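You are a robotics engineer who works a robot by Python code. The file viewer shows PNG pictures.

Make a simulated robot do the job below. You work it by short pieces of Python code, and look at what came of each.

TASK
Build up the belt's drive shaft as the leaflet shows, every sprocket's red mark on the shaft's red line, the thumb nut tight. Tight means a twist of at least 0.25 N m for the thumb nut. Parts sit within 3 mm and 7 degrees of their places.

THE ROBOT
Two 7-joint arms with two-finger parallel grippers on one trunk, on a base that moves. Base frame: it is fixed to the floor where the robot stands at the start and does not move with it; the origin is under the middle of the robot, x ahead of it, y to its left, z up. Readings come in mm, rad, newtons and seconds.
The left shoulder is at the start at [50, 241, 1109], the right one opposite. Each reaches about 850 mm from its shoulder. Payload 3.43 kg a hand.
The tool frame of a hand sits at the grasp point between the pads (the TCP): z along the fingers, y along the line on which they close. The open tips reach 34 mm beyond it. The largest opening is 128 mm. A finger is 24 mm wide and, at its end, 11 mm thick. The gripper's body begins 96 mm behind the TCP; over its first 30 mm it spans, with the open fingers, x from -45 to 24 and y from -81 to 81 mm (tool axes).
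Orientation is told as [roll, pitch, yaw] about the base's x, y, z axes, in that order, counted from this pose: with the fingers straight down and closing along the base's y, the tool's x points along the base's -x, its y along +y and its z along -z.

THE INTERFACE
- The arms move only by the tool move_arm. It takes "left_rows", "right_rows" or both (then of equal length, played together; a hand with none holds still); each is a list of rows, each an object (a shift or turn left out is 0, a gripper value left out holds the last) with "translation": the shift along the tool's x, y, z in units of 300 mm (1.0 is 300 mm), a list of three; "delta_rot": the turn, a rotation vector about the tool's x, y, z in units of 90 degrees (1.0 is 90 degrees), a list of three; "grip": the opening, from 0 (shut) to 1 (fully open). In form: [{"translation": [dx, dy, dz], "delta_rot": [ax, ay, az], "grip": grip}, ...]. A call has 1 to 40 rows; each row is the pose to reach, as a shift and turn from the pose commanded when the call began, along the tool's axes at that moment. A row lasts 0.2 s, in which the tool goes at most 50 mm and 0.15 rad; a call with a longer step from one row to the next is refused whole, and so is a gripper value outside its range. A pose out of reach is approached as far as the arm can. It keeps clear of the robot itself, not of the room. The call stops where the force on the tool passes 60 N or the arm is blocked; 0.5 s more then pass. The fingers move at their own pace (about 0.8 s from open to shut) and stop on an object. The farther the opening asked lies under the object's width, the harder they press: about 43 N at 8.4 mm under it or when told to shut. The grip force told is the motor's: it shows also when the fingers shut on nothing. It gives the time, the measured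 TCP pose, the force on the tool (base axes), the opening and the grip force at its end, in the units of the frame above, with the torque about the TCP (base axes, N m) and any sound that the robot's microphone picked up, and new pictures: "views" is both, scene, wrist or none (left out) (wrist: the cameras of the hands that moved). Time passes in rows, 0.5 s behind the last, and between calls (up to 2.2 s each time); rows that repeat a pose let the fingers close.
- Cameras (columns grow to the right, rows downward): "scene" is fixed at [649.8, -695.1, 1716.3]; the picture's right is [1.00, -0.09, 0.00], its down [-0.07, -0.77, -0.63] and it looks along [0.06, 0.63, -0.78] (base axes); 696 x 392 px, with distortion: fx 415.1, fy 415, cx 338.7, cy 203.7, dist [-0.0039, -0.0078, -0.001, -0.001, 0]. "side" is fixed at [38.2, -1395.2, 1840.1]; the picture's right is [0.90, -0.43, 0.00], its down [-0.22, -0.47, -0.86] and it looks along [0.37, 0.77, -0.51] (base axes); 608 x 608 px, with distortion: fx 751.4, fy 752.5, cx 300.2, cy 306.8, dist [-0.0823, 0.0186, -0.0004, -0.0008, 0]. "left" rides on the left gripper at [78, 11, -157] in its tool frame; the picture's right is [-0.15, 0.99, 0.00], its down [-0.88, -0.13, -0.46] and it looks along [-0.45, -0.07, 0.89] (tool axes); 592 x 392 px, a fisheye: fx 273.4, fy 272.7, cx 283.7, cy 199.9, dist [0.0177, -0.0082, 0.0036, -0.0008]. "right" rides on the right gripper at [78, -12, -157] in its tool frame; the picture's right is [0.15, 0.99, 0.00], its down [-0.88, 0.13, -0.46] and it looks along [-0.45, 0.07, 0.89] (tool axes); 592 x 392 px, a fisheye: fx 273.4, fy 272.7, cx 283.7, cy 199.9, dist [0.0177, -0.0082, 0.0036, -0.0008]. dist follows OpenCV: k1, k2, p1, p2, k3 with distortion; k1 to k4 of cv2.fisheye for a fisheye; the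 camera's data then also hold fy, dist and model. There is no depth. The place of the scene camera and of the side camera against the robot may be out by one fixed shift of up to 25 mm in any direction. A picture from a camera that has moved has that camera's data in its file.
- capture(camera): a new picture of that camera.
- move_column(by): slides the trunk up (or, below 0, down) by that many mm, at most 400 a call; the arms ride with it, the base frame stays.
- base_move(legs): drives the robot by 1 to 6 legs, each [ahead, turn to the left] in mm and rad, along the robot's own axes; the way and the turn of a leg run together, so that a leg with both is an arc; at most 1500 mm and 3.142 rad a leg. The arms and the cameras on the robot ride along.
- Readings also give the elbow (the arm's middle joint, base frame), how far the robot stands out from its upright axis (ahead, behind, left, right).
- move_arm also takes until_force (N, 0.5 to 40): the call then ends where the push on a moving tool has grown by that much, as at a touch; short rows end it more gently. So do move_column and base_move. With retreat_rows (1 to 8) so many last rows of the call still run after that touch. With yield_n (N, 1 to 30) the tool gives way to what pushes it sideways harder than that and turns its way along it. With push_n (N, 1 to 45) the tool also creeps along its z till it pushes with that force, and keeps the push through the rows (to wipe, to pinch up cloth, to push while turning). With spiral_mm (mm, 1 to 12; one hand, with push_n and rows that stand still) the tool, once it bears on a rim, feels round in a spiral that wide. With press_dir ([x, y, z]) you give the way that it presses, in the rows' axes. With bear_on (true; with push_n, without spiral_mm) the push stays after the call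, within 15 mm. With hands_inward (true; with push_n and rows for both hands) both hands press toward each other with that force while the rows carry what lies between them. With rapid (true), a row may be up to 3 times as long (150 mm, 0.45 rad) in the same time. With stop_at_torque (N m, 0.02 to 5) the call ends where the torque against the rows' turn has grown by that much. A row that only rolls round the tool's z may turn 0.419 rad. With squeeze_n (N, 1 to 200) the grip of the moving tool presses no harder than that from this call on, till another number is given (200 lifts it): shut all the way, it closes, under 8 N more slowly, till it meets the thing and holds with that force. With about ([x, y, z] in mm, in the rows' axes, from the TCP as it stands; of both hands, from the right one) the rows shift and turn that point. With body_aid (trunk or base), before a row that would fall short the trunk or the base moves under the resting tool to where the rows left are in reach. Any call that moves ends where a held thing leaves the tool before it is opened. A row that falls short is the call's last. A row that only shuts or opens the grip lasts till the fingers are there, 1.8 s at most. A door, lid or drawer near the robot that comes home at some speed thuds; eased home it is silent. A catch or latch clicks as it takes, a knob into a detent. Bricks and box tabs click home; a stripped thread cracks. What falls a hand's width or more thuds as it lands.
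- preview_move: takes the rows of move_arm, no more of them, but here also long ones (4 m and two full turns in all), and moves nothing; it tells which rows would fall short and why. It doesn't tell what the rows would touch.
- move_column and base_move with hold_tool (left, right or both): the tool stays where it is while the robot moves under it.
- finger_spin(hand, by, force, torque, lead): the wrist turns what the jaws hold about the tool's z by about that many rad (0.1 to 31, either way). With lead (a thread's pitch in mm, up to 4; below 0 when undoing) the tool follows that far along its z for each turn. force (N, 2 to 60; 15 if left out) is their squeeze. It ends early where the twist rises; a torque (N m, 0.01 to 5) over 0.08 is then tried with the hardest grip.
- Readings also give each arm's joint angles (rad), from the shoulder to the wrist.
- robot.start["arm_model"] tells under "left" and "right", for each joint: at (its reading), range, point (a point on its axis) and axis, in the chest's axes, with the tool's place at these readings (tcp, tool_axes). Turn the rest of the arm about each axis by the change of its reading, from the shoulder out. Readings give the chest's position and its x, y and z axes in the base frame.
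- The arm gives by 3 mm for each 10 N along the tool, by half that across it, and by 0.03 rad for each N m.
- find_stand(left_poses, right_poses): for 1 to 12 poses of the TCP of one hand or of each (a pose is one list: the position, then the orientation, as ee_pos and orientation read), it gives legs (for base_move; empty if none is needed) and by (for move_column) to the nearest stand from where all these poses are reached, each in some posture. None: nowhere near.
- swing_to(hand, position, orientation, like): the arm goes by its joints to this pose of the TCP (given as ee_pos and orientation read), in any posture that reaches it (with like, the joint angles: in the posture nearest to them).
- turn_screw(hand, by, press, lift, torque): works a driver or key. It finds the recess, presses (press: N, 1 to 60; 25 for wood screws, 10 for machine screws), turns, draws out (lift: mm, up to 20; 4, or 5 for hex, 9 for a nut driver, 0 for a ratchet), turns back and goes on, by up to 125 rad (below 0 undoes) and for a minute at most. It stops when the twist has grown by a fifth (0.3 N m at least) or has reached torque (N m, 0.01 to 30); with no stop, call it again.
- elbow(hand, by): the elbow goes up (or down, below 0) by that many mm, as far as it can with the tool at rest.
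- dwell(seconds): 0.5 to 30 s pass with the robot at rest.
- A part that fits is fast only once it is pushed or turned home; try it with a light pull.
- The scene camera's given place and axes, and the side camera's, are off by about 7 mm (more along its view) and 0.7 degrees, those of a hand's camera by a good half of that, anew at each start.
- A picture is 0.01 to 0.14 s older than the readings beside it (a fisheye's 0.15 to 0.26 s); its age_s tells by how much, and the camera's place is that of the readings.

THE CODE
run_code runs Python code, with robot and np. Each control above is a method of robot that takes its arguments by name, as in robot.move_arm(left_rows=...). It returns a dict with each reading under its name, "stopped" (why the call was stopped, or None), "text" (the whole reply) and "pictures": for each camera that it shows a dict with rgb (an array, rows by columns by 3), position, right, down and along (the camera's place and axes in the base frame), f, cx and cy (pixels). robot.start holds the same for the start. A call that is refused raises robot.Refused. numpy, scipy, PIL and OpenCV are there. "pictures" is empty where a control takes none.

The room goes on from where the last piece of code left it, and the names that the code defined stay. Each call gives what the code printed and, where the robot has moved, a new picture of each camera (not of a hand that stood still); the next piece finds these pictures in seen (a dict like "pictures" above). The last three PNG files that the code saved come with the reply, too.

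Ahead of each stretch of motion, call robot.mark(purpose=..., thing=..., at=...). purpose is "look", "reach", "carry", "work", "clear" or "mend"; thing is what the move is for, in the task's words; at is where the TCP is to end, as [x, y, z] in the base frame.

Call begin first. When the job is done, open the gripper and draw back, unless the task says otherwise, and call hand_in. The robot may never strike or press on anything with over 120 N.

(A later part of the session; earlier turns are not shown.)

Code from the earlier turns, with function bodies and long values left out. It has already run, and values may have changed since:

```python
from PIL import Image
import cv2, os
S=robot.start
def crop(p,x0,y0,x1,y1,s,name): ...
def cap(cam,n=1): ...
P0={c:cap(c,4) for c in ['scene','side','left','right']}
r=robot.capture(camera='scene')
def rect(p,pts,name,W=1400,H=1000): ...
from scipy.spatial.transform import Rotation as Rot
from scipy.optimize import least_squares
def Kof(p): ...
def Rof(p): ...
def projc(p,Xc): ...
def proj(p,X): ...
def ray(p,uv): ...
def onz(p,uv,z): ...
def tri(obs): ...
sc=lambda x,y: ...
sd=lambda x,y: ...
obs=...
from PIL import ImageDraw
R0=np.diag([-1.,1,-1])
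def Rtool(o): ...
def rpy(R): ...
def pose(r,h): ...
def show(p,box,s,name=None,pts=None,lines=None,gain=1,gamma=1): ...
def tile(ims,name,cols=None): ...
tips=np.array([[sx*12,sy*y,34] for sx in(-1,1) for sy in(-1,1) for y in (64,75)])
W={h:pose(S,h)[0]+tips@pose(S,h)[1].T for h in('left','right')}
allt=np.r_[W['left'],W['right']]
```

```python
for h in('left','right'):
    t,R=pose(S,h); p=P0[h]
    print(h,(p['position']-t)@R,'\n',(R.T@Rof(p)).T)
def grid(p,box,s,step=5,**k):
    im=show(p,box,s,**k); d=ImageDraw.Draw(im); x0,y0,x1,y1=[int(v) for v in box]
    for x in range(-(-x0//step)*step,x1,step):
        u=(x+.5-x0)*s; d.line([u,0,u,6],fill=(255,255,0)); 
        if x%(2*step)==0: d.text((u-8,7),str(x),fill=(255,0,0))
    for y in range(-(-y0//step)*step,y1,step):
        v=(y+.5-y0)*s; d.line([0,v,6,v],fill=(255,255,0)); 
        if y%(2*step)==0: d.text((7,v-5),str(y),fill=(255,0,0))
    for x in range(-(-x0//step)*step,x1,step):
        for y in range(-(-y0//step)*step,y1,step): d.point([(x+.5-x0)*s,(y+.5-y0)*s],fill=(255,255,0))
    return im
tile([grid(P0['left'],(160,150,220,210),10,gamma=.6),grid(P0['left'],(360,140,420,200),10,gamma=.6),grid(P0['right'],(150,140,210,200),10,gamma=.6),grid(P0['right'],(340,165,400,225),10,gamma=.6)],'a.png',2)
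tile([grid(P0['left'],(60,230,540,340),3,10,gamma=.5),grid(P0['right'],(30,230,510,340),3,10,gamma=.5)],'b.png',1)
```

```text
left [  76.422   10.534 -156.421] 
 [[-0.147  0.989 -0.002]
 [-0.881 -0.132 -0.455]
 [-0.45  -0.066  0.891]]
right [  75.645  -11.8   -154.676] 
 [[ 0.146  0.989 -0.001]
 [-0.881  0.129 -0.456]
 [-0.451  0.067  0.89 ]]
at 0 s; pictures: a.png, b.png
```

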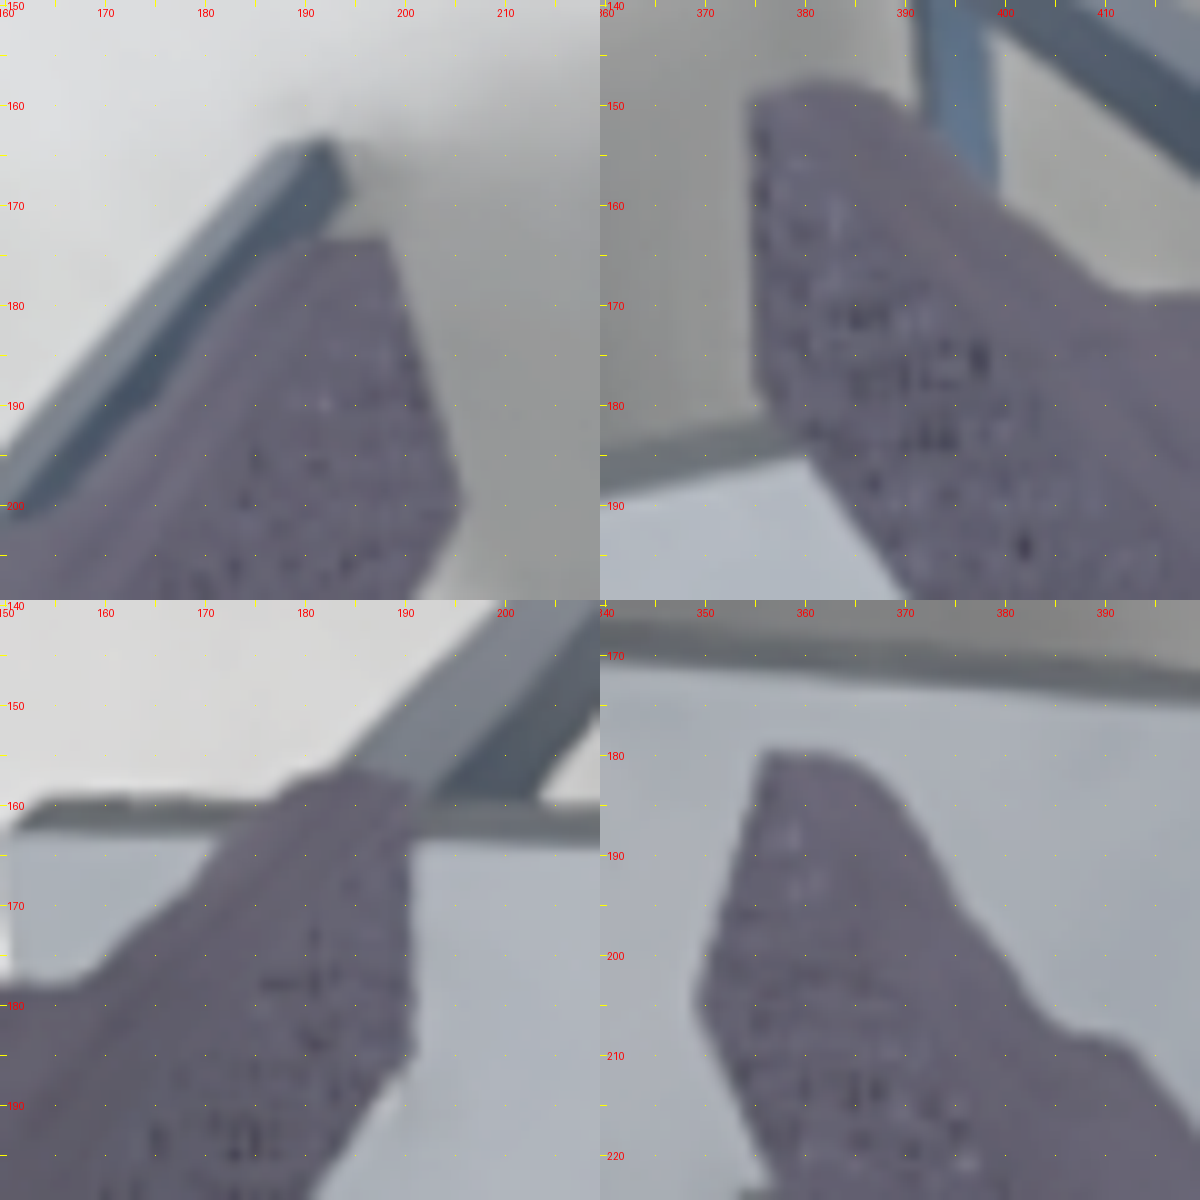

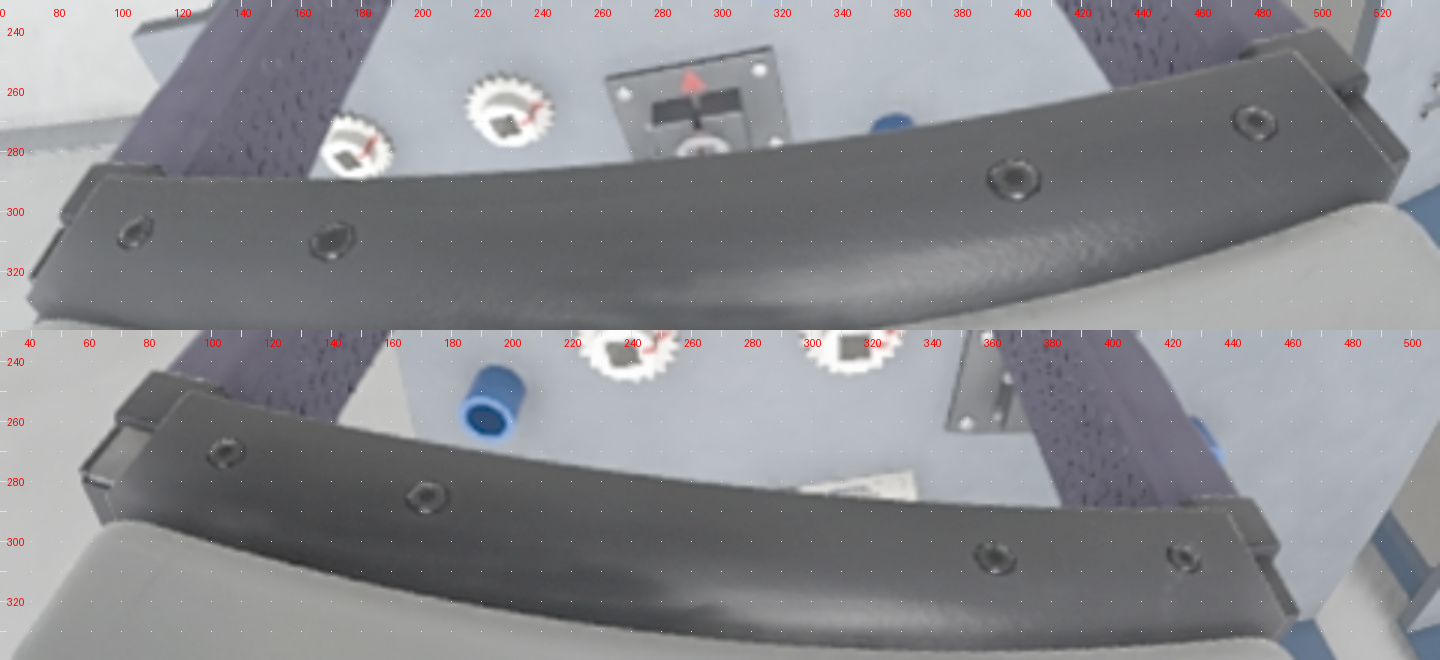

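```python
def orth(M):
    u,s,v=np.linalg.svd(M); return u@v
NOM={'scene':(P0['scene']['position'].copy(),Rof(P0['scene'])),'side':(P0['side']['position'].copy(),Rof(P0['side']))}
for h,c in(('left',[78,11,-157.]),('right',[78,-12,-157.])):
    t,R=pose(S,h); NOM[h]=(np.array(c),R.T@Rof(P0[h]))
CAMS=['scene','side','left','right']
COR={c:np.zeros(6) for c in CAMS}
def mk(p,cam,T=None,cor=None):
    cor=COR[cam] if cor is None else cor
    c,R=NOM[cam]; c=c+cor[:3]; R=Rot.from_rotvec(cor[3:]).as_matrix()@R
    if T is not None: c=T[0]+T[1]@c; R=T[1]@R
    q=dict(p); q.update(position=c,right=R[:,0],down=R[:,1],along=R[:,2],cam=cam,T=T); return q
I3=(np.zeros(3),np.eye(3))
TOBS={'left':np.array([(198.3,173.1),(206.2,199.8),(374.2,149.2),(375.0,178.6),(104.6,306.7),(170.3,309.7),(397.6,289.0),(477.8,270.2),(94,288.5),(491,246)]),
'right':np.array([(190.9,157.6),(191.2,184.7),(355.7,179.3),(348.7,204.8),(104.8,270.3),(171.8,285.0),(361.3,305.6),(424.1,305.2),(92,249.5),(439.5,290)])}
def toolpts(g):
    w,o,l,a,b1,b2,c,b3,c2=g
    return np.array([[w,-o,l],[-w,-o,l],[w,o,l],[-w,o,l],[a,-b1,c],[a,-b2,c],[a,b2,c],[a,b1,c],[a,-b3,c2],[a,b3,c2]])
g0=np.array([12,64,34,24,57,32,-105,70,-96.]); gs=np.array([.5,.4,.5,1,20,20,20,20,2])
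rc=lambda x,y:np.array([170+x/5-.5,160+y/5-.5]); lc=lambda x,y:np.array([150+x/6-.5,190+y/6-.5])
WO={k:{'scene':a,'side':b} for k,(a,b) in obs.items()}
WO['nut']['right']=rc(408,180);WO['sprA']['right']=rc(725,378);WO['sprB']['right']=rc(338,389);WO['longR']['right']=rc(112,497);WO['short']['right']=rc(1272,199);WO['s2']['right']=rc(946,362);WO['s3']['right']=rc(910,505)
WO['short']['left']=lc(1001,186);WO['sprA']['left']=lc(471,492);WO['sprB']['left']=lc(156,560);WO['s1']['left']=lc(979,379);WO['s2']['left']=lc(708,427)
s2=lambda x,y:np.array([50+x/5-.5,70+y/5-.5]); s1=lambda x,y:np.array([x/3.5-.5,y/3.5-.5])
FO=[('side','right',[0,-72,34],s2(1013,1175)),('side','right',[0,64,34],s2(886,1018)),('side','left',[0,-72,34],s2(424,811)),('side','left',[0,64,34],s2(350,694)),('scene','right',[0,-72,34],s1(776,818)),('scene','right',[0,64,34],s1(799,616))]
T0={h:pose(S,h) for h in('left','right')}; T0['scene']=T0['side']=None
names=list(WO); X0=np.array([tri([(P0[c],WO[k][c]) for c in('scene','side')])[0] for k in names])
def res(x):
    cor={c:x[6*i:6*i+6]*[1,1,1,.001,.001,.001] for i,c in enumerate(CAMS)}; g=x[24:33]; X=x[33:].reshape(-1,3); r=[]
    for c in CAMS: r+=list(cor[c]/([12]*3+[.01]*3 if c in('scene','side') else [3]*3+[.006]*3))
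    r+=list((g-g0)/gs)
    for h in TOBS: r+=list((proj(mk(P0[h],h,I3,cor[h]),toolpts(g))-TOBS[h]).ravel()/.4)
    Q={c:mk(P0[c],c,T0[c],cor[c]) for c in CAMS}
    for k,Xk in zip(names,X):
        for c,uv in WO[k].items(): r+=list((proj(Q[c],Xk)[0]-uv)/.3)
    for c,h,pt,uv in FO: r+=list((proj(Q[c],T0[h][0]+T0[h][1]@pt)[0]-uv)/.7)
    D=dict(zip(names,X))
    r+=[(D[a][2]-D[b][2])/.2 for a,b in[('sprA','sprB'),('sprA','sprC'),('s1','s2'),('s1','s3')]]
    r+=list(((D['s1']+D['s3'])/2-D['tip'])[:2]/.5)
    return np.array(r)
o=least_squares(res,np.r_[np.zeros(24),g0,X0.ravel()])
print(o.cost,len(o.fun),np.abs(o.fun).max()); sdv=np.sqrt(np.diag(np.linalg.inv(o.jac.T@o.jac)))
for i,c in enumerate(CAMS): COR[c]=o.x[6*i:6*i+6]*[1,1,1,.001,.001,.001]; print(c,o.x[6*i:6*i+6],sdv[6*i:6*i+6])
G=o.x[24:33];print(G)
PT=dict(zip(names,o.x[33:].reshape(-1,3)))
for k,s in zip(PT,sdv[33:].reshape(-1,3)): print(k,PT[k],s)
print(o.fun.round(1))
```

```text
38.170122294780036 159 2.8033857773064876
scene [  2.516  17.183 -14.821  -4.009   5.998   9.543] [2.585 2.355 3.318 2.885 2.749 2.142]
side [-6.244  2.7   -3.507 -3.33  -1.875  1.621] [4.06  4.259 4.742 2.236 2.46  2.2  ]
left [-4.266 -2.571  8.41   4.662 -5.718 -4.163] [0.552 0.216 0.926 0.996 2.253 1.15 ]
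right [ 6.166  7.259 -2.485 -5.158 -3.128 -1.275] [0.668 0.193 0.985 0.979 2.551 1.293]
[  11.504   64.513   33.786   23.552   52.571   28.869 -105.202   62.853  -97.402]
tip [ 757.912  117.146 1043.655] [1.425 0.992 1.438]
short [609.487 189.998 775.182] [1.237 0.979 2.013]
sprA [729.096 -54.93  788.632] [1.343 0.73  1.924]
sprB [ 761.137 -227.324  788.629] [1.402 0.851 1.924]
sprC [927.058 269.19  788.635] [2.235 1.988 1.936]
nut [ 656.159 -205.476  776.333] [1.193 0.818 1.94 ]
wash [ 655.638 -366.063  767.203] [1.258 1.525 2.274]
longR [ 834.723 -333.013  804.092] [1.679 1.155 2.106]
s1 [708.075 172.604 771.071] [1.428 0.989 2.085]
s2 [718.15   53.533 771.111] [1.389 0.797 2.08 ]
s3 [807.605  61.483 771.045] [1.63  0.986 2.096]
[ 0.2  1.4 -1.2 -0.4  0.6  1.  -0.5  0.2 -0.3 -0.3 -0.2  0.2 -1.4 -0.9  2.8  0.8 -1.  -0.7  2.1  2.4 -0.8 -0.9 -0.5 -0.2 -1.   1.3 -0.4 -0.4 -0.2
 -0.2 -0.  -0.4 -0.7  0.7 -0.8  0.7  0.6  0.4 -0.1 -0.7 -0.6  0.3  0.4  0.7 -0.2  0.3 -0.1 -0.6  0.2 -1.6 -0.  -0.3  0.1  1.1 -0.  -0.3 -0.2  0.8
  0.7  0.5  0.6 -0.3 -0.3  0.4  0.3  0.8 -0.4  0.7  0.4 -1.1  0.6 -2.3 -1.2 -0.   1.5 -0.4 -1.3 -0.7 -0.  -0.1  0.9  0.3  0.9 -0.   0.1 -0.1 -0.7
  0.2 -0.  -0.6 -0.7  0.4  0.3  0.  -0.7  0.2  0.5  0.  -0.3 -0.3  0.4  0.1 -0.  -0.1  0.1  0.2  0.1  0.5 -0.5  0.1 -0.8 -0.2 -0.2  0.2  0.1  0.9
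  0.6 -1.7  0.5 -0.1  1.2  0.3 -0.6 -0.  -0.1 -0.3 -0.2  0.2  0.1  0.7  0.3  0.2 -1.   0.4  0.1 -0.7  0.2  0.4 -0.3  0.2  0.5  0.2 -0.4  0.6  0.2
 -0.3 -0.2 -0.3  0.5 -0.3 -1.  -0.2  0.3  0.  -0.  -0.2  0.1 -0.1 -0.2]
at 0 s; pictures: none, as the robot has not moved
```

```python
Q0={c:mk(P0[c],c,T0[c]) for c in CAMS}
def ortho(p,c,half=50,s=4,gamma=1,circles=(),sq=None):
    # top view: right = +x, up = +y
    n=int(2*half*s); g=(np.arange(n)+.5)/s-half
    X,Y=np.meshgrid(g,-g); P=np.c_[X.ravel()+c[0],Y.ravel()+c[1],np.full(n*n,c[2])]
    uv=proj(p,P).astype(np.float32).reshape(n,n,2)
    a=cv2.remap(p['rgb'],uv[...,0],uv[...,1],cv2.INTER_CUBIC)
    im=Image.fromarray((255*(a/255.)**gamma).astype(np.uint8)); d=ImageDraw.Draw(im)
    for a in range(-int(half//10)*10,int(half)+1,10):
        for b in range(-int(half//10)*10,int(half)+1,10): d.point([(a+half)*s,(b+half)*s],fill=(0,255,0))
    d.line([n/2-4,n/2,n/2+4,n/2],fill=(0,255,0));d.line([n/2,n/2-4,n/2,n/2+4],fill=(0,255,0))
    for r in circles:
        for t in np.arange(0,6.28,.1): d.point([n/2+r*s*np.cos(t),n/2+r*s*np.sin(t)],fill=(255,0,255))
    if sq is not None:
        w,an=sq; pts=[(n/2+w/2**.5*s*np.cos(an+np.pi/4+k*np.pi/2),n/2-w/2**.5*s*np.sin(an+np.pi/4+k*np.pi/2)) for k in range(5)]; d.line(pts,fill=(255,0,255))
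    return im
PT['longL']=onz(Q0['scene'],sc(350,163),804)[0]; print(PT['longL'])
ims=[]
for k,cs in[('sprA',(25,43)),('sprB',(25,43)),('sprC',(25,43))]:
    for c in('scene','side','right'): ims.append(ortho(Q0[c],PT[k],50,4,circles=cs))
tile(ims,'a.png',3)
ims=[]
for k,cs in[('short',(18,23)),('longR',(18,23)),('longL',(18,23)),('nut',(5,20)),('wash',(5,22))]:
    for c in('scene','side','left' if k=='short' else 'right'): ims.append(ortho(Q0[c],PT[k],35,4,circles=cs))
tile(ims,'b.png',3)
def circ(c,r,n=48): t=np.linspace(0,2*np.pi,n+1); return np.array(c)+r*np.c_[np.cos(t),np.sin(t),0*t]
def sqr(c,w,an): t=an+np.pi/4+np.arange(5)*np.pi/2; return np.array(c)+w/2**.5*np.c_[np.cos(t),np.sin(t),0*t]
x,y,z=PT['tip']; an=np.radians(4.9)
L=[sqr([x,y,1015],25,an),sqr([x,y,810],25,an),circ([x,y,810],22),circ([x,y,1015],5)]
tile([show(Q0['scene'],(325,105,395,220),10,pts=proj(Q0['scene'],np.vstack(L))),show(Q0['side'],(268,225,338,350),10,pts=proj(Q0['side'],np.vstack(L)))],'c.png')
for uv in[(279,91),(436,75),(583,350),(314,390)]: print(onz(Q0['scene'],uv,760))
print(onz(Q0['side'],(358,483),760))
for a,b in zip([[390+365/5,120+40/5],[390+995/5,120+718/5],[390+478/5,120+1130/5],[390+40/5,120+462/5]],[[350+255/5,215+60/5],[350+982/5,215+348/5],[350+722/5,215+958/5],[350+38/5,215+597/5]]): print('leaf',tri([(Q0['scene'],np.array(a)-.5),(Q0['side'],np.array(b)-.5)]))
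print('knee',tri([(Q0['scene'],s1(566,1234)),(Q0['side'],np.array([115,585.]))]))
```

```text
[815.299 288.817 804.   ]
[[530.302 630.433 760.   ]]
[[1134.584  679.089  760.   ]]
[[1226.231 -396.541  760.   ]]
[[ 614.182 -430.117  760.   ]]
[[ 610.749 -447.922  760.   ]]
leaf (array([1016.538,   81.507, 1019.666]), [array([0.1, 0.1]), array([-0.1, -0. ])])
leaf (array([1149.342, -318.168, 1022.857]), [array([0.2, 0.1]), array([-0.2,  0. ])])
leaf (array([1007.665, -369.072,  763.342]), [array([0.7, 0.4]), array([-0.7, -0.1])])
leaf (array([873.05 ,  30.094, 761.299]), [array([0., 0.]), array([-0., -0.])])
knee (array([ 131.284, -188.118,  405.02 ]), [array([0.6, 0.6]), array([-1. , -0.7])])
at 0 s; pictures: a.png, b.png, c.png
```

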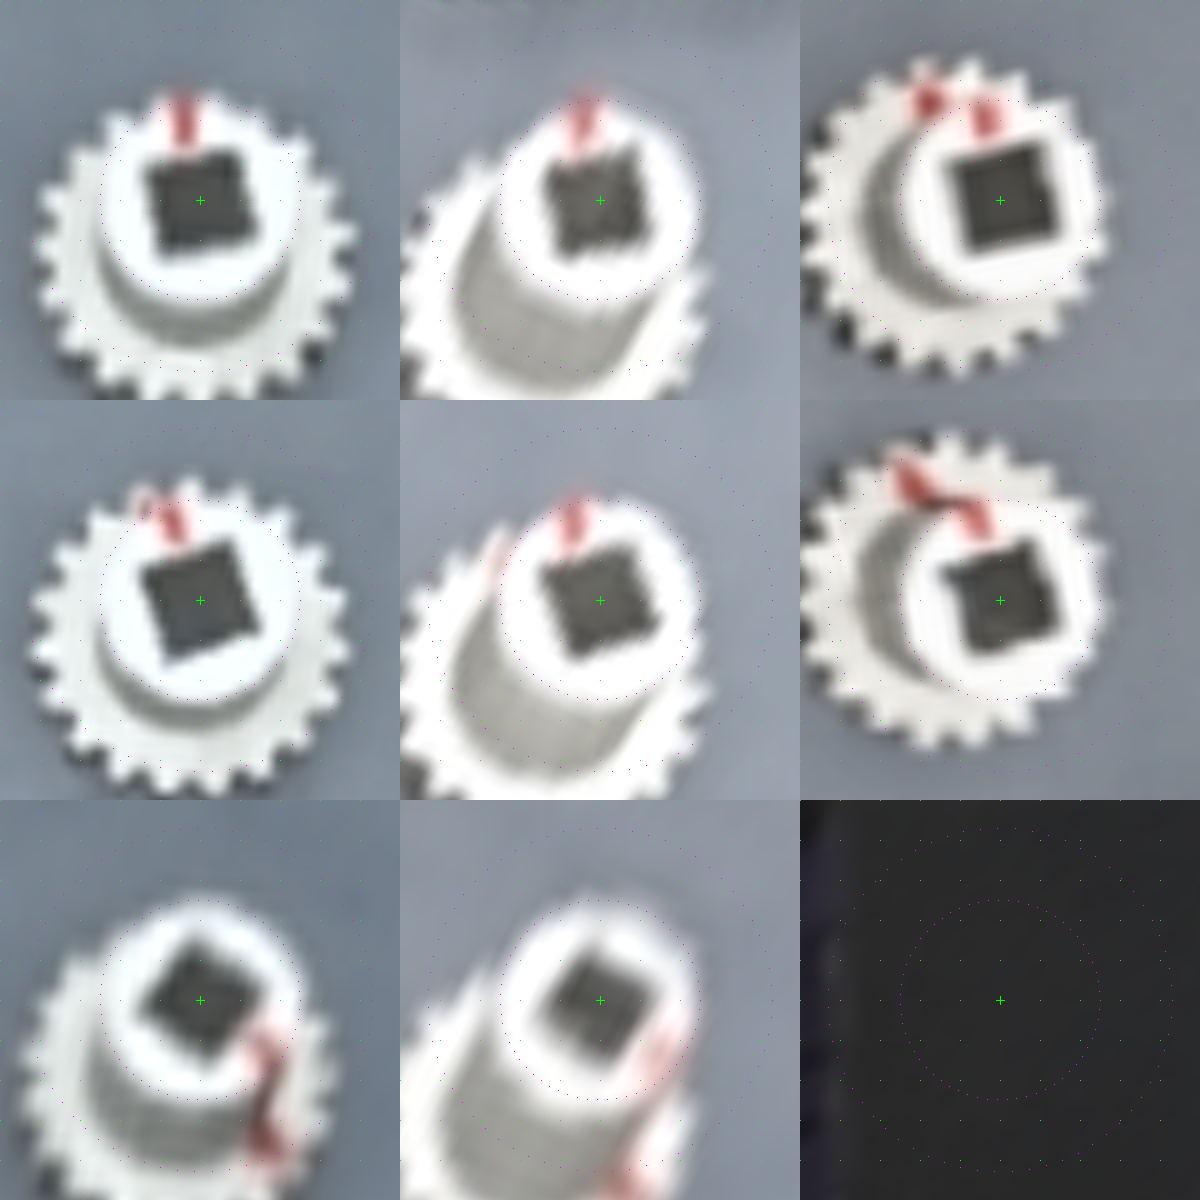

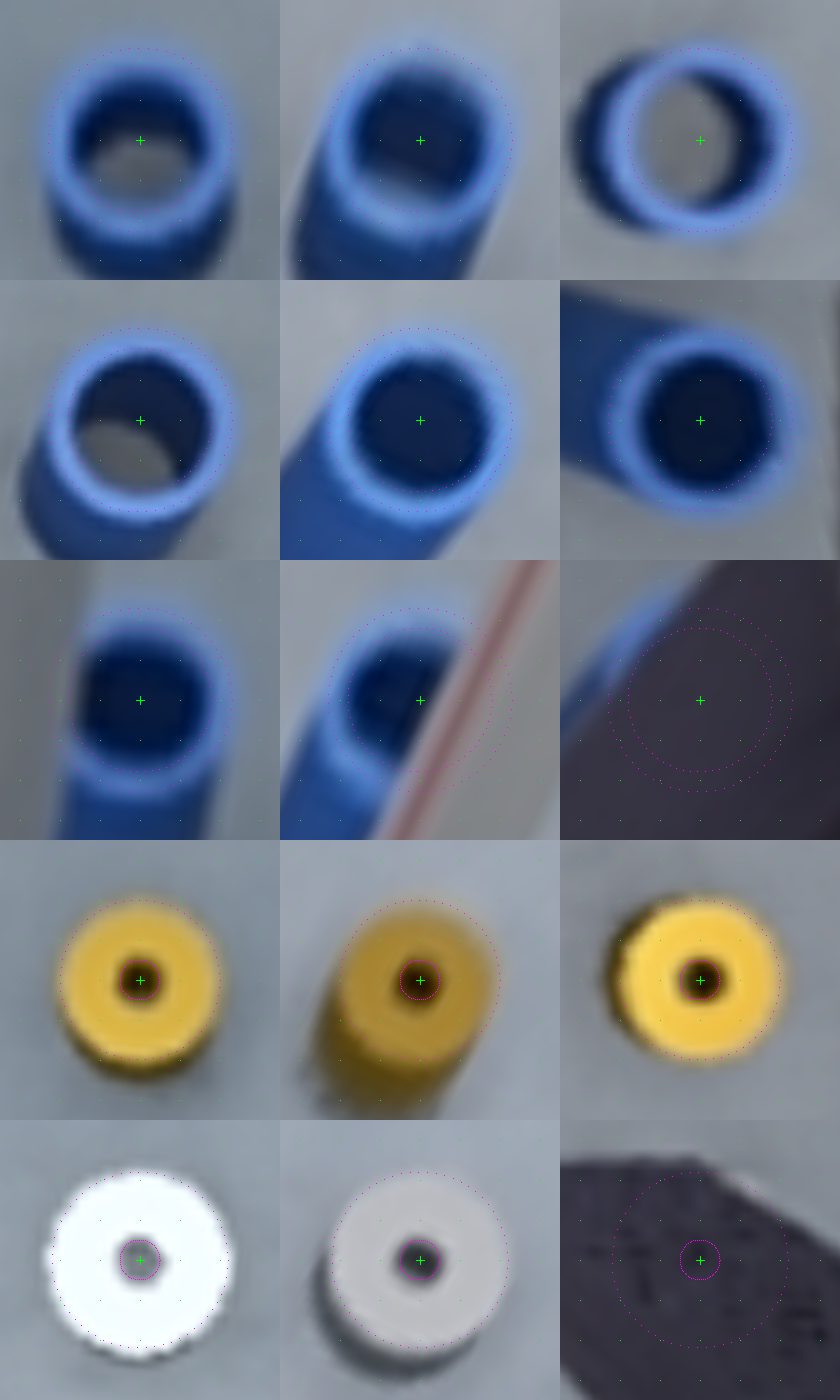

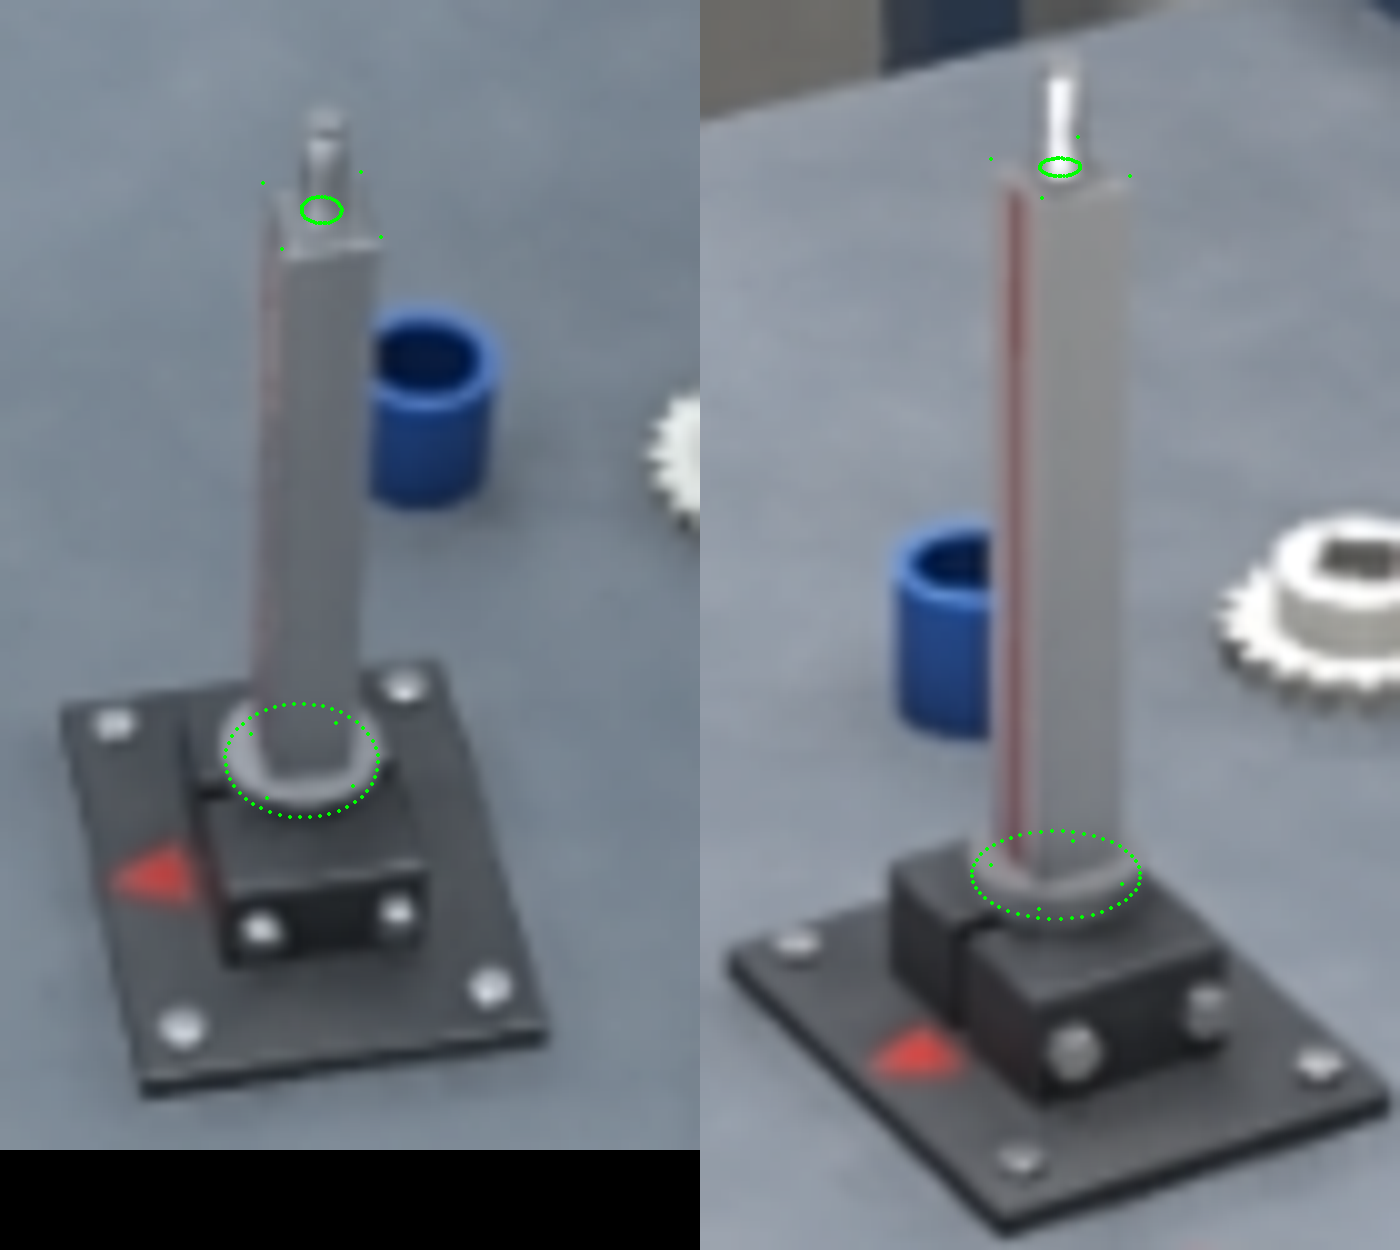

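```python
AM=S['arm_model']
def fk(h,q):
    m=AM[h]; R=np.eye(3); t=np.zeros(3); pts=[];ax=[]
    for i in range(7):
        p=np.array(m['point'][i]);a=np.array(m['axis'][i]);a=a/np.linalg.norm(a)
        pts.append(R@p+t);ax.append(R@a)
        Ri=cv2.Rodrigues(a*(q[i]-m['at'][i]))[0]
        t=t+R@(p-Ri@p);R=R@Ri
    return R@m['tcp']+t,R@orth(np.array(m['tool_axes']).T),np.array(pts),np.array(ax)
def RT(psi,th=0): return Rot.from_euler('z',psi,degrees=True).as_matrix()@Rot.from_euler('y',-th,degrees=True).as_matrix()@R0
def ik(h,t,R,q,it=80,cen=.1):
    rg=np.array(AM[h]['range']); q=np.array(q,float); mid=rg.mean(1);hw=(rg[:,1]-rg[:,0])/2
    for i in range(it):
        p,Rr,pts,ax=fk(h,q)
        e=np.r_[(t-p)/300,cv2.Rodrigues(R@Rr.T)[0].ravel()]
        J=np.r_[np.cross(ax,p-pts).T/300,ax.T]
        Ji=J.T@np.linalg.inv(J@J.T+1e-3*np.eye(6))
        dq=Ji@e
        if i<it-10: dq=dq+(np.eye(7)-np.linalg.pinv(J)@J)@(-cen*((q-mid)/hw)**5*3)
        q=np.clip(q+dq*min(1,.4/(np.abs(dq).max()+1e-9)),rg[:,0],rg[:,1])
    return q,np.linalg.norm(e),np.minimum(q-rg[:,0],rg[:,1]-q).min(),pts[3]
def tcp_for(P,R,d=24): return np.array(P,float)-R[:,2]*d
sx,sy=PT['tip'][:2]
def at(k,z): return [PT[k][0],PT[k][1],z]
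plan={'left':[(at('short',770),-40,35),([sx,sy,1065],-30,35),([sx,sy,824],-30,35),(at('longL',790),-10,35),([sx,sy,1085],-30,35),([sx,sy,890],-30,35),(at('sprC',783),70,0),([sx,sy,1080],-68,0)],
'right':[(at('sprA',783),-20,35),([sx,sy,1080],63,35),([sx,sy,853],63,35),(at('sprB',783),-14,35),([sx,sy,1080],63,35),(at('longR',790),0,35),([sx,sy,1085],45,35),(at('wash',772),0,0),([sx,sy,1070],30,0),(at('nut',776),0,0),([sx,sy,1070],30,0)]}
for bx,dz in[(300,0),(300,80),(340,0),(340,80),(340,120)]:
    print('---',bx,dz)
    ch=np.array([bx,0,1107.5+dz])
    for h in plan:
        q=AM[h]['at']
        for P,ps,th in plan[h]:
            R=RT(ps,th); q,e,m,el=ik(h,tcp_for(P,R)-ch,R,q)
            print(h,np.round(P),ps,th,'err %.3f marg %.2f'%(e,m),q.round(2),(el+ch).round())
f=lambda L:[list(tcp_for(P,RT(a,b)))+list(rpy(RT(a,b))) for P,a,b in L]
print(robot.find_stand(left_poses=f(plan['left']),right_poses=f(plan['right']))['text'])
```

```text
]
left [ 758.  117. 1080.] -68 0 err 0.000 marg 0.34 [ 2.01  0.51 -1.68  1.61  1.96 -1.66 -0.09] [ 605.  374. 1305.]
right [729. -55. 783.] -20 35 err 0.000 marg 0.42 [ 1.47  0.1  -2.14  1.9  -2.34  1.49 -0.74] [ 658. -255. 1147.]
right [ 758.  117. 1080.] 63 35 err 0.000 marg 0.29 [ 1.8   0.29 -1.49  1.75 -1.57  1.11 -2.71] [ 644. -311. 1259.]
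right [758. 117. 853.] 63 35 err 0.000 marg 0.54 [ 1.59  0.22 -1.98  1.73 -2.03  0.64 -2.46] [ 657. -290. 1184.]
right [ 761. -227.  783.] -14 35 err 0.000 marg 0.12 [ 1.18  0.87 -1.84  2.13 -2.74  1.34 -1.34] [ 547. -465. 1100.]
right [ 758.  117. 1080.] 63 35 err 0.000 marg 0.29 [ 1.8   0.29 -1.49  1.75 -1.57  1.11 -2.71] [ 644. -311. 1258.]
right [ 835. -333.  790.] 0 35 err 0.000 marg 0.36 [ 0.99  1.15 -1.48  1.87 -2.5   0.85 -2.07] [ 472. -516. 1110.]
right [ 758.  117. 1085.] 45 35 err 0.000 marg 0.62 [ 1.95  0.22 -1.6   1.81 -1.67  1.13 -2.24] [ 636. -289. 1300.]
right [ 656. -366.  772.] 0 0 err 0.000 marg 0.52 [ 1.02  1.32 -1.48  1.99 -1.89  1.23 -2.42] [ 432. -537. 1139.]
right [ 758.  117. 1070.] 30 0 err 0.000 marg 0.17 [ 1.94 -0.23 -1.63  0.95 -1.19  1.66 -2.48] [ 628. -151. 1295.]
right [ 656. -205.  776.] 0 0 err 0.000 marg 0.43 [ 1.22  0.91 -1.7   2.08 -1.97  1.33 -1.91] [ 543. -473. 1114.]
right [ 758.  117. 1070.] 30 0 err 0.000 marg 0.17 [ 1.94 -0.23 -1.63  0.95 -1.19  1.66 -2.48] [ 628. -151. 1295.]
--- 340 0
left [609. 190. 770.] -40 35 err 0.445 marg 0.00 [ 0.38  1.64 -1.26  2.51  0.27 -0.73  0.86] [ 395.  552. 1113.]
left [ 758.  117. 1065.] -30 35 err 0.000 marg 0.26 [ 2.01  0.92 -1.37  2.26  1.66 -1.42  0.89] [ 573.  476. 1197.]
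left [758. 117. 824.] -30 35 err 0.000 marg 0.10 [ 1.11  0.97 -1.38  2.42  0.76 -1.26  0.96] [ 564.  485. 1024.]
left [815. 289. 790.] -10 35 err 0.000 marg 0.29 [ 0.81  1.3  -1.13  2.22  0.78 -1.02  0.88] [ 468.  535. 1045.]
left [ 758.  117. 1085.] -30 35 err 0.000 marg 0.30 [ 2.05  0.9  -1.36  2.21  1.71 -1.45  0.87] [ 572.  473. 1207.]
left [758. 117. 890.] -30 35 err 0.000 marg 0.06 [ 1.42  0.98 -1.43  2.45  1.02 -1.29  1.  ] [ 578.  487. 1081.]
left [927. 269. 783.] 70 0 err 0.000 marg 0.51 [ 1.42  0.59 -1.51  1.1   1.47 -1.49  1.73] [ 656.  397. 1068.]
left [ 758.  117. 1080.] -68 0 err 0.000 marg 0.23 [ 2.19  0.51 -1.65  1.61  2.13 -1.77 -0.05] [ 619.  374. 1270.]
right [729. -55. 783.] -20 35 err 0.000 marg 0.38 [ 1.75  0.04 -2.11  2.14 -2.09  1.52 -0.59] [ 697. -236. 1153.]
right [ 758.  117. 1080.] 63 35 err 0.000 marg 0.35 [ 1.92  0.27 -1.34  1.76 -1.45  1.26 -2.65] [ 674. -306. 1215.]
right [758. 117. 853.] 63 35 err 0.000 marg 0.57 [ 1.72  0.27 -1.85  1.94 -1.95  0.8  -2.37] [ 691. -305. 1147.]
right [ 761. -227.  783.] -14 35 err 0.000 marg 0.11 [ 1.36  0.95 -1.83  2.4  -2.58  1.52 -1.31] [ 580. -482. 1061.]
right [ 758.  117. 1080.] 63 35 err 0.000 marg 0.35 [ 1.92  0.27 -1.34  1.76 -1.45  1.26 -2.65] [ 674. -306. 1215.]
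right [ 835. -333.  790.] 0 35 err 0.000 marg 0.37 [ 1.08  1.33 -1.4   2.15 -2.37  1.   -2.1 ] [ 474. -537. 1066.]
right [ 758.  117. 1085.] 45 35 err 0.000 marg 0.61 [ 2.09  0.21 -1.46  1.8  -1.5   1.26 -2.23] [ 656. -287. 1261.]
right [ 656. -366.  772.] 0 0 err 0.000 marg 0.28 [ 1.03  1.51 -1.3   2.24 -1.76  1.38 -2.4 ] [ 425. -549. 1093.]
right [ 758.  117. 1070.] 30 0 err 0.000 marg 0.18 [ 2.13 -0.22 -1.6   0.96 -1.02  1.75 -2.44] [ 642. -153. 1266.]
right [ 656. -205.  776.] 0 0 err 0.000 marg 0.18 [ 1.42  1.   -1.69  2.33 -1.8   1.45 -1.79] [ 572. -491. 1077.]
right [ 758.  117. 1070.] 30 0 err 0.000 marg 0.18 [ 2.13 -0.22 -1.6   0.96 -1.02  1.75 -2.44] [ 642. -153. 1266.]
--- 340 80
left [609. 190. 770.] -40 35 err 0.000 marg 0.03 [ 0.18  1.39 -1.26  2.49  0.02 -0.71  0.9 ] [ 410.  542. 1114.]
left [ 758.  117. 1065.] -30 35 err 0.000 marg 0.12 [ 1.78  0.96 -1.41  2.39  1.41 -1.34  0.96] [ 578.  484. 1231.]
left [758. 117. 824.] -30 35 err 0.000 marg 0.22 [ 0.77  0.92 -1.3   2.3   0.51 -1.16  0.88] [ 534.  477. 1045.]
left [815. 289. 790.] -10 35 err 0.000 marg 0.43 [ 0.54  1.19 -1.06  2.09  0.56 -0.9   0.9 ] [ 466.  523. 1081.]
left [ 758.  117. 1085.] -30 35 err 0.000 marg 0.15 [ 1.85  0.96 -1.4   2.37  1.48 -1.36  0.95] [ 577.  483. 1244.]
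left [758. 117. 890.] -30 35 err 0.000 marg 0.11 [ 1.04  0.96 -1.36  2.4   0.71 -1.25  0.94] [ 559.  484. 1092.]
left [927. 269. 783.] 70 0 err 0.000 marg 0.59 [ 1.22  0.53 -1.38  0.98  1.31 -1.41  1.67] [ 652.  380. 1095.]
left [ 758.  117. 1080.] -68 0 err 0.000 marg 0.36 [ 2.04  0.56 -1.66  1.77  1.99 -1.65  0.02] [ 635.  390. 1308.]
right [729. -55. 783.] -20 35 err 0.000 marg 0.38 [ 1.49  0.04 -2.19  2.   -2.33  1.55 -0.6 ] [ 698. -238. 1150.]
right [ 758.  117. 1080.] 63 35 err 0.000 marg 0.43 [ 1.85  0.31 -1.51  1.89 -1.59  1.09 -2.57] [ 680. -315. 1272.]
right [758. 117. 853.] 63 35 err 0.000 marg 0.63 [ 1.54  0.24 -1.93  1.87 -2.18  0.75 -2.32] [ 695. -298. 1170.]
right [ 761. -227.  783.] -14 35 err 0.000 marg 0.05 [ 1.14  0.9  -1.87  2.24 -2.82  1.42 -1.27] [ 576. -472. 1095.]
right [ 758.  117. 1080.] 63 35 err 0.000 marg 0.43 [ 1.85  0.31 -1.51  1.89 -1.59  1.09 -2.57] [ 680. -315. 1272.]
right [ 835. -333.  790.] 0 35 err 0.000 marg 0.28 [ 0.82  1.23 -1.35  2.01 -2.59  0.88 -2.03] [ 482. -527. 1108.]
right [ 758.  117. 1085.] 45 35 err 0.000 marg 0.59 [ 1.99  0.22 -1.59  1.93 -1.68  1.15 -2.1 ] [ 671. -288. 1311.]
right [ 656. -366.  772.] 0 0 err 0.000 marg 0.39 [ 0.88  1.42 -1.4   2.12 -1.94  1.2  -2.38] [ 443. -545. 1148.]
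right [ 758.  117. 1070.] 30 0 err 0.000 marg 0.23 [ 1.98 -0.17 -1.63  1.16 -1.14  1.62 -2.34] [ 667. -169. 1308.]
right [ 656. -205.  776.] 0 0 err 0.000 marg 0.30 [ 1.16  0.96 -1.69  2.22 -2.04  1.36 -1.82] [ 567. -484. 1108.]
right [ 758.  117. 1070.] 30 0 err 0.000 marg 0.23 [ 1.98 -0.17 -1.63  1.16 -1.14  1.62 -2.34] [ 667. -169. 1308.]
--- 340 120
left [609. 190. 770.] -40 35 err 0.000 marg 0.15 [ 0.13  1.3  -1.27  2.36 -0.06 -0.67  0.92] [ 409.  535. 1128.]
left [ 758.  117. 1065.] -30 35 err 0.000 marg 0.08 [ 1.63  0.97 -1.41  2.43  1.25 -1.33  0.99] [ 581.  486. 1241.]
left [758. 117. 824.] -30 35 err 0.000 marg 0.30 [ 0.63  0.89 -1.27  2.21  0.41 -1.09  0.84] [ 518.  470. 1062.]
left [815. 289. 790.] -10 35 err 0.000 marg 0.52 [ 0.44  1.12 -1.02  1.99  0.48 -0.84  0.89] [ 463.  513. 1096.]
left [ 758.  117. 1085.] -30 35 err 0.000 marg 0.10 [ 1.71  0.97 -1.41  2.42  1.33 -1.33  0.98] [ 580.  485. 1257.]
left [758. 117. 890.] -30 35 err 0.000 marg 0.17 [ 0.86  0.94 -1.32  2.34  0.58 -1.2   0.9 ] [ 544.  480. 1102.]
left [927. 269. 783.] 70 0 err 0.000 marg 0.63 [ 1.12  0.47 -1.28  0.88  1.21 -1.37  1.61] [ 649.  364. 1108.]
left [ 758.  117. 1080.] -68 0 err 0.000 marg 0.41 [ 1.95  0.58 -1.67  1.83  1.9  -1.6   0.05] [ 642.  394. 1326.]
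right [729. -55. 783.] -20 35 err 0.000 marg 0.35 [ 1.36  0.05 -2.21  1.9  -2.43  1.53 -0.63] [ 691. -240. 1152.]
right [ 758.  117. 1080.] 63 35 err 0.000 marg 0.48 [ 1.83  0.31 -1.61  1.93 -1.67  1.   -2.53] [ 682. -316. 1303.]
right [758. 117. 853.] 63 35 err 0.000 marg 0.58 [ 1.43  0.23 -1.95  1.81 -2.28  0.72 -2.32] [ 692. -295. 1177.]
right [ 761. -227.  783.] -14 35 err 0.039 marg 0.00 [ 1.1   0.85 -1.95  2.14 -2.86  1.35 -1.2 ] [ 582. -462. 1122.]
right [ 758.  117. 1080.] 63 35 err 0.000 marg 0.48 [ 1.83  0.31 -1.61  1.93 -1.67  1.   -2.53] [ 682. -316. 1303.]
right [ 835. -333.  790.] 0 35 err 0.000 marg 0.18 [ 0.68  1.17 -1.28  1.92 -2.68  0.83 -2.01] [ 482. -519. 1123.]
right [ 758.  117. 1085.] 45 35 err 0.000 marg 0.55 [ 1.93  0.21 -1.65  1.97 -1.79  1.1  -2.04] [ 679. -286. 1333.]
right [ 656. -366.  772.] 0 0 err 0.000 marg 0.47 [ 0.83  1.36 -1.46  2.04 -2.01  1.11 -2.36] [ 454. -540. 1172.]
right [ 758.  117. 1070.] 30 0 err 0.000 marg 0.24 [ 1.9  -0.16 -1.65  1.22 -1.22  1.56 -2.3 ] [ 677. -172. 1325.]
right [ 656. -205.  776.] 0 0 err 0.000 marg 0.38 [ 1.05  0.93 -1.69  2.13 -2.14  1.3  -1.84] [ 564. -477. 1126.]
right [ 758.  117. 1070.] 30 0 err 0.000 marg 0.24 [ 1.9  -0.16 -1.65  1.22 -1.22  1.56 -2.3 ] [ 677. -172. 1325.]
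legs: [[0.0, 0.464], [335.4, 0.0], [0.0, -0.726]]
by: 100.0
at 0 s; pictures: scene, side
```

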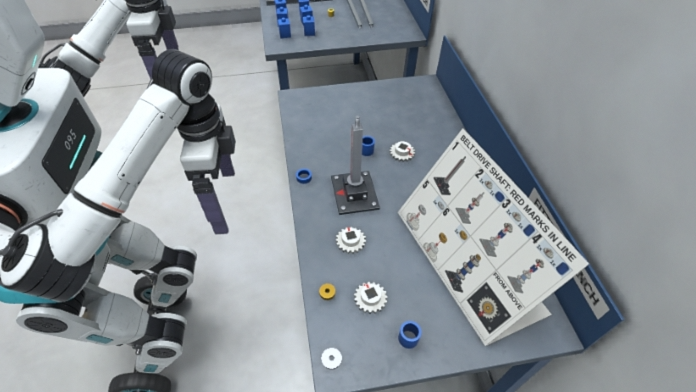

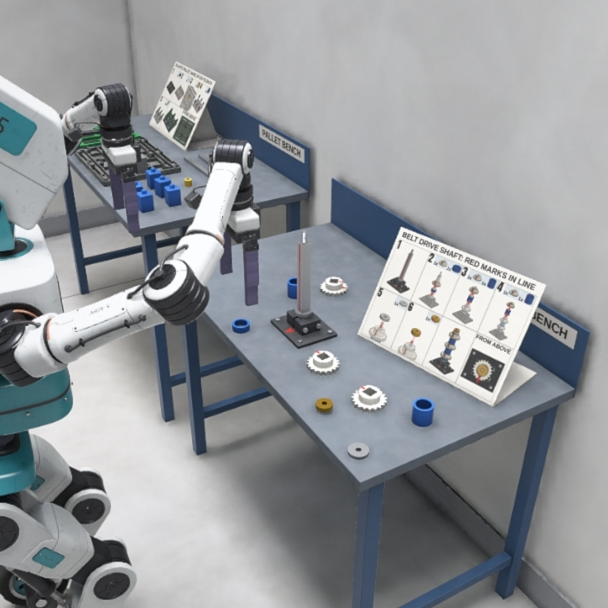

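```python
SN={}
def snap(name,r,cams=CAMS,n=3):
    global LAST
    LAST=r
    SN[name]={'r':{k:v for k,v in r.items() if k!='pictures'},'P':{c:cap(c,n) for c in cams}}
    return SN[name]
def cam(name,c):
    s=SN[name]; return mk(s['P'][c],c,pose(s['r'],c) if c in('left','right') else None)
SN['0']={'r':S,'P':P0}
robot.mark(purpose='reach',thing='short spacer (step up to the bench)',at=[647,156,1254])
r=robot.move_column(by=80); snap('1',r); print(r['text'])
r=robot.base_move(legs=[[310,0]]); snap('2',r); print(r['text'])
for n in '012':
  for h in('left','right'):
    t,R=pose(SN[n]['r'],h); p=SN[n]['P'][h]
    print(n,h,(p['position']-t)@R,Rot.from_matrix(R.T@Rof(p)@NOM[h][1].T).as_rotvec()*1000)
```

```text
time: 1.5
left_ee_pos: [338.2, 155.7, 1253.7]
left_orientation: [-0.001, 0.001, 0.0]
left_force: [0.5, -0.1, 0.0]
left_wrist_torque: [0.04, 0.02, 0.0]
left_grip_width: 127.7
left_finger_force: 0.1
left_joint angles: [2.231, 0.635, -1.377, 1.731, 2.251, -2.009, 1.307]
left_elbow: [254.3, 409.5, 1351.1]
right_ee_pos: [477.6, -173.5, 1213.3]
right_orientation: [0.0, -0.001, -0.002]
right_force: [0.0, 0.0, 0.1]
right_wrist_torque: [0.02, 0.02, 0.01]
right_grip_width: 128.1
right_finger_force: 0.0
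right_joint angles: [2.039, 0.511, -1.438, 1.321, -1.234, 2.007, -2.225]
right_elbow: [297.2, -375.9, 1318.2]
trunk travel left (down, up): [-360.0, 41.0]
robot x, y, heading: [0.8, -1.6, 0.001]
stands out: [526.0, 280.0, 475.0, 442.0]
chest position: [1.5, 0.5, 1187.3]
chest axes: [[1.0, 0.0, -0.0003], [0.0, 1.0, 0.0], [0.0003, 0.0, 1.0]]
time: 3.9
left_ee_pos: [643.6, 156.3, 1254.7]
left_orientation: [-0.002, 0.0, 0.0]
left_force: [0.0, -0.6, -0.2]
left_wrist_torque: [-0.01, 0.03, -0.03]
left_grip_width: 127.7
left_finger_force: 0.0
left_joint angles: [2.232, 0.635, -1.375, 1.73, 2.251, -2.009, 1.306]
left_elbow: [559.4, 409.5, 1351.1]
right_ee_pos: [784.1, -173.2, 1214.9]
right_orientation: [0.0, -0.001, 0.002]
right_force: [1.0, 0.5, 0.5]
right_wrist_torque: [-0.02, -0.01, -0.02]
right_grip_width: 128.1
right_finger_force: 0.0
right_joint angles: [2.042, 0.51, -1.436, 1.319, -1.234, 2.009, -2.227]
right_elbow: [604.9, -375.4, 1316.9]
trunk travel left (down, up): [-359.0, 42.0]
robot x, y, heading: [303.5, -0.5, 0.004]
stands out: [526.0, 280.0, 475.0, 442.0]
chest position: [306.1, 0.7, 1187.7]
chest axes: [[1.0, 0.0017, -0.0003], [-0.0017, 1.0, 0.0], [0.0003, 0.0, 1.0]]
0 left [  76.422   10.534 -156.421] [0. 0. 0.]
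0 right [  75.645  -11.8   -154.676] [0. 0. 0.]
1 left [  77.658   12.042 -158.035] [ 0.55  -0.56   0.888]
1 right [  75.821  -11.252 -156.276] [ 0.621  2.521 -1.357]
2 left [  77.7     12.485 -157.525] [ 1.594 -0.149 -1.735]
2 right [  76.567  -10.247 -153.977] [-0.394  0.611 -1.512]
at 4 s; pictures: scene, right, left, side
```

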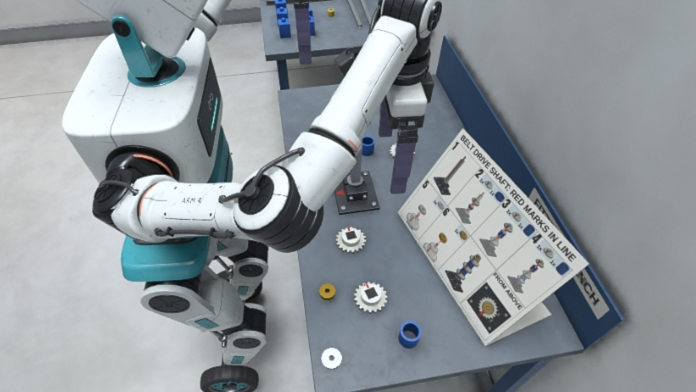

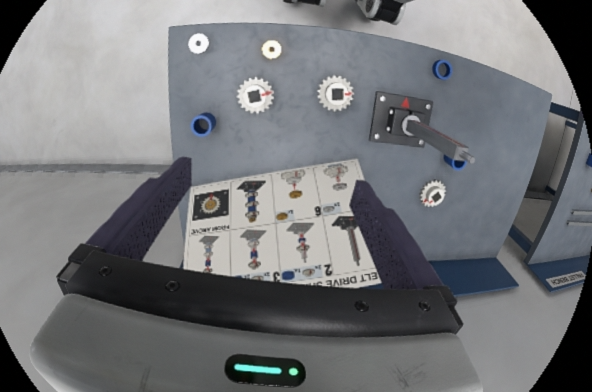

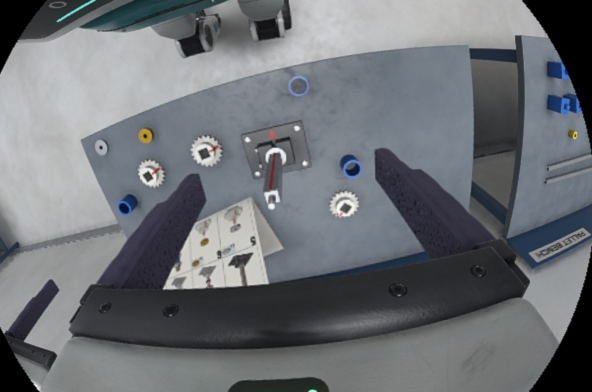

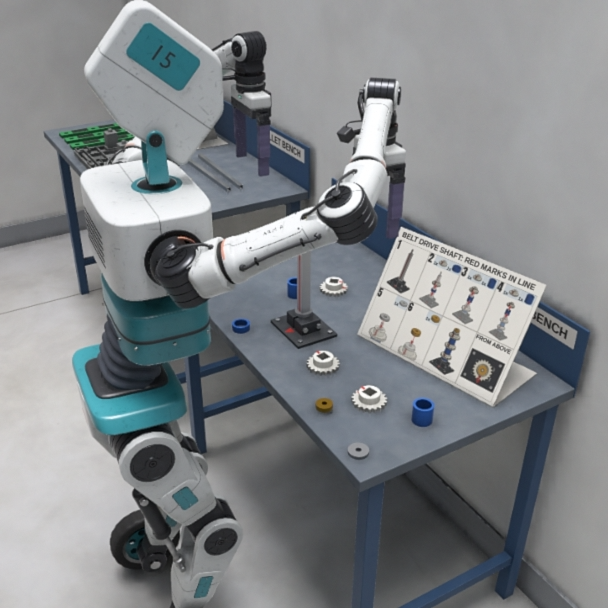

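```python
for h in('left','right'):
  for n in '012':
    p=SN[n]['P'][h]; print(n,h,p['position'],p['right']*1000,p['along']*1000, pose(SN[n]['r'],h)[0], fk(h,SN[n]['r'][h+'_joint angles'])[0])
print(seen['left']['position'],r['pictures']['scene']['position'])
Pall=np.array(list(PT.values()))
show(cam('2','left'),(85,65,375,235),5,'a.png',pts=proj(cam('2','left'),Pall))
show(cam('2','right'),(180,25,490,215),4.7,'b.png',pts=proj(cam('2','right'),Pall))
show(cam('2','right'),(175,150,385,295),7).rotate(180).save('c.png')
```

```text
0 left [ 260.3  167.3 1330.7] [149.3 988.8  -0.3] [ 450.   -68.2 -890.5] [ 336.7  156.3 1174.3] [337.964 156.345  65.921]
1 left [ 260.7  167.9 1411.8] [148.2 988.9   0.1] [ 449.6  -67.3 -890.7] [ 338.2  155.7 1253.7] [337.991 156.134  65.822]
2 left [ 565.9  169.1 1412.2] [145.6 989.3  -1.9] [ 450.4  -67.9 -890.3] [ 643.6  156.3 1254.7] [337.925 155.926  66.722]
0 right [ 400.5 -184.5 1289.8] [-145.5  989.3    0.5] [ 451.7   66.9 -889.7] [ 476.3 -172.7 1135.2] [ 477.651 -173.897   26.595]
1 right [ 401.6 -184.6 1369.5] [-144.9  989.4    0.3] [ 449.5   66.  -890.9] [ 477.6 -173.5 1213.3] [ 478.066 -173.726   25.842]
2 right [ 707.4 -183.6 1368.8] [-149.   988.8    1. ] [ 450.9   68.8 -889.9] [ 784.1 -173.2 1214.9] [ 477.878 -173.612   27.78 ]
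[ 565.9  169.1 1412.2] [ 649.8 -695.1 1716.3]
at 4 s; pictures: a.png, b.png, c.png
```

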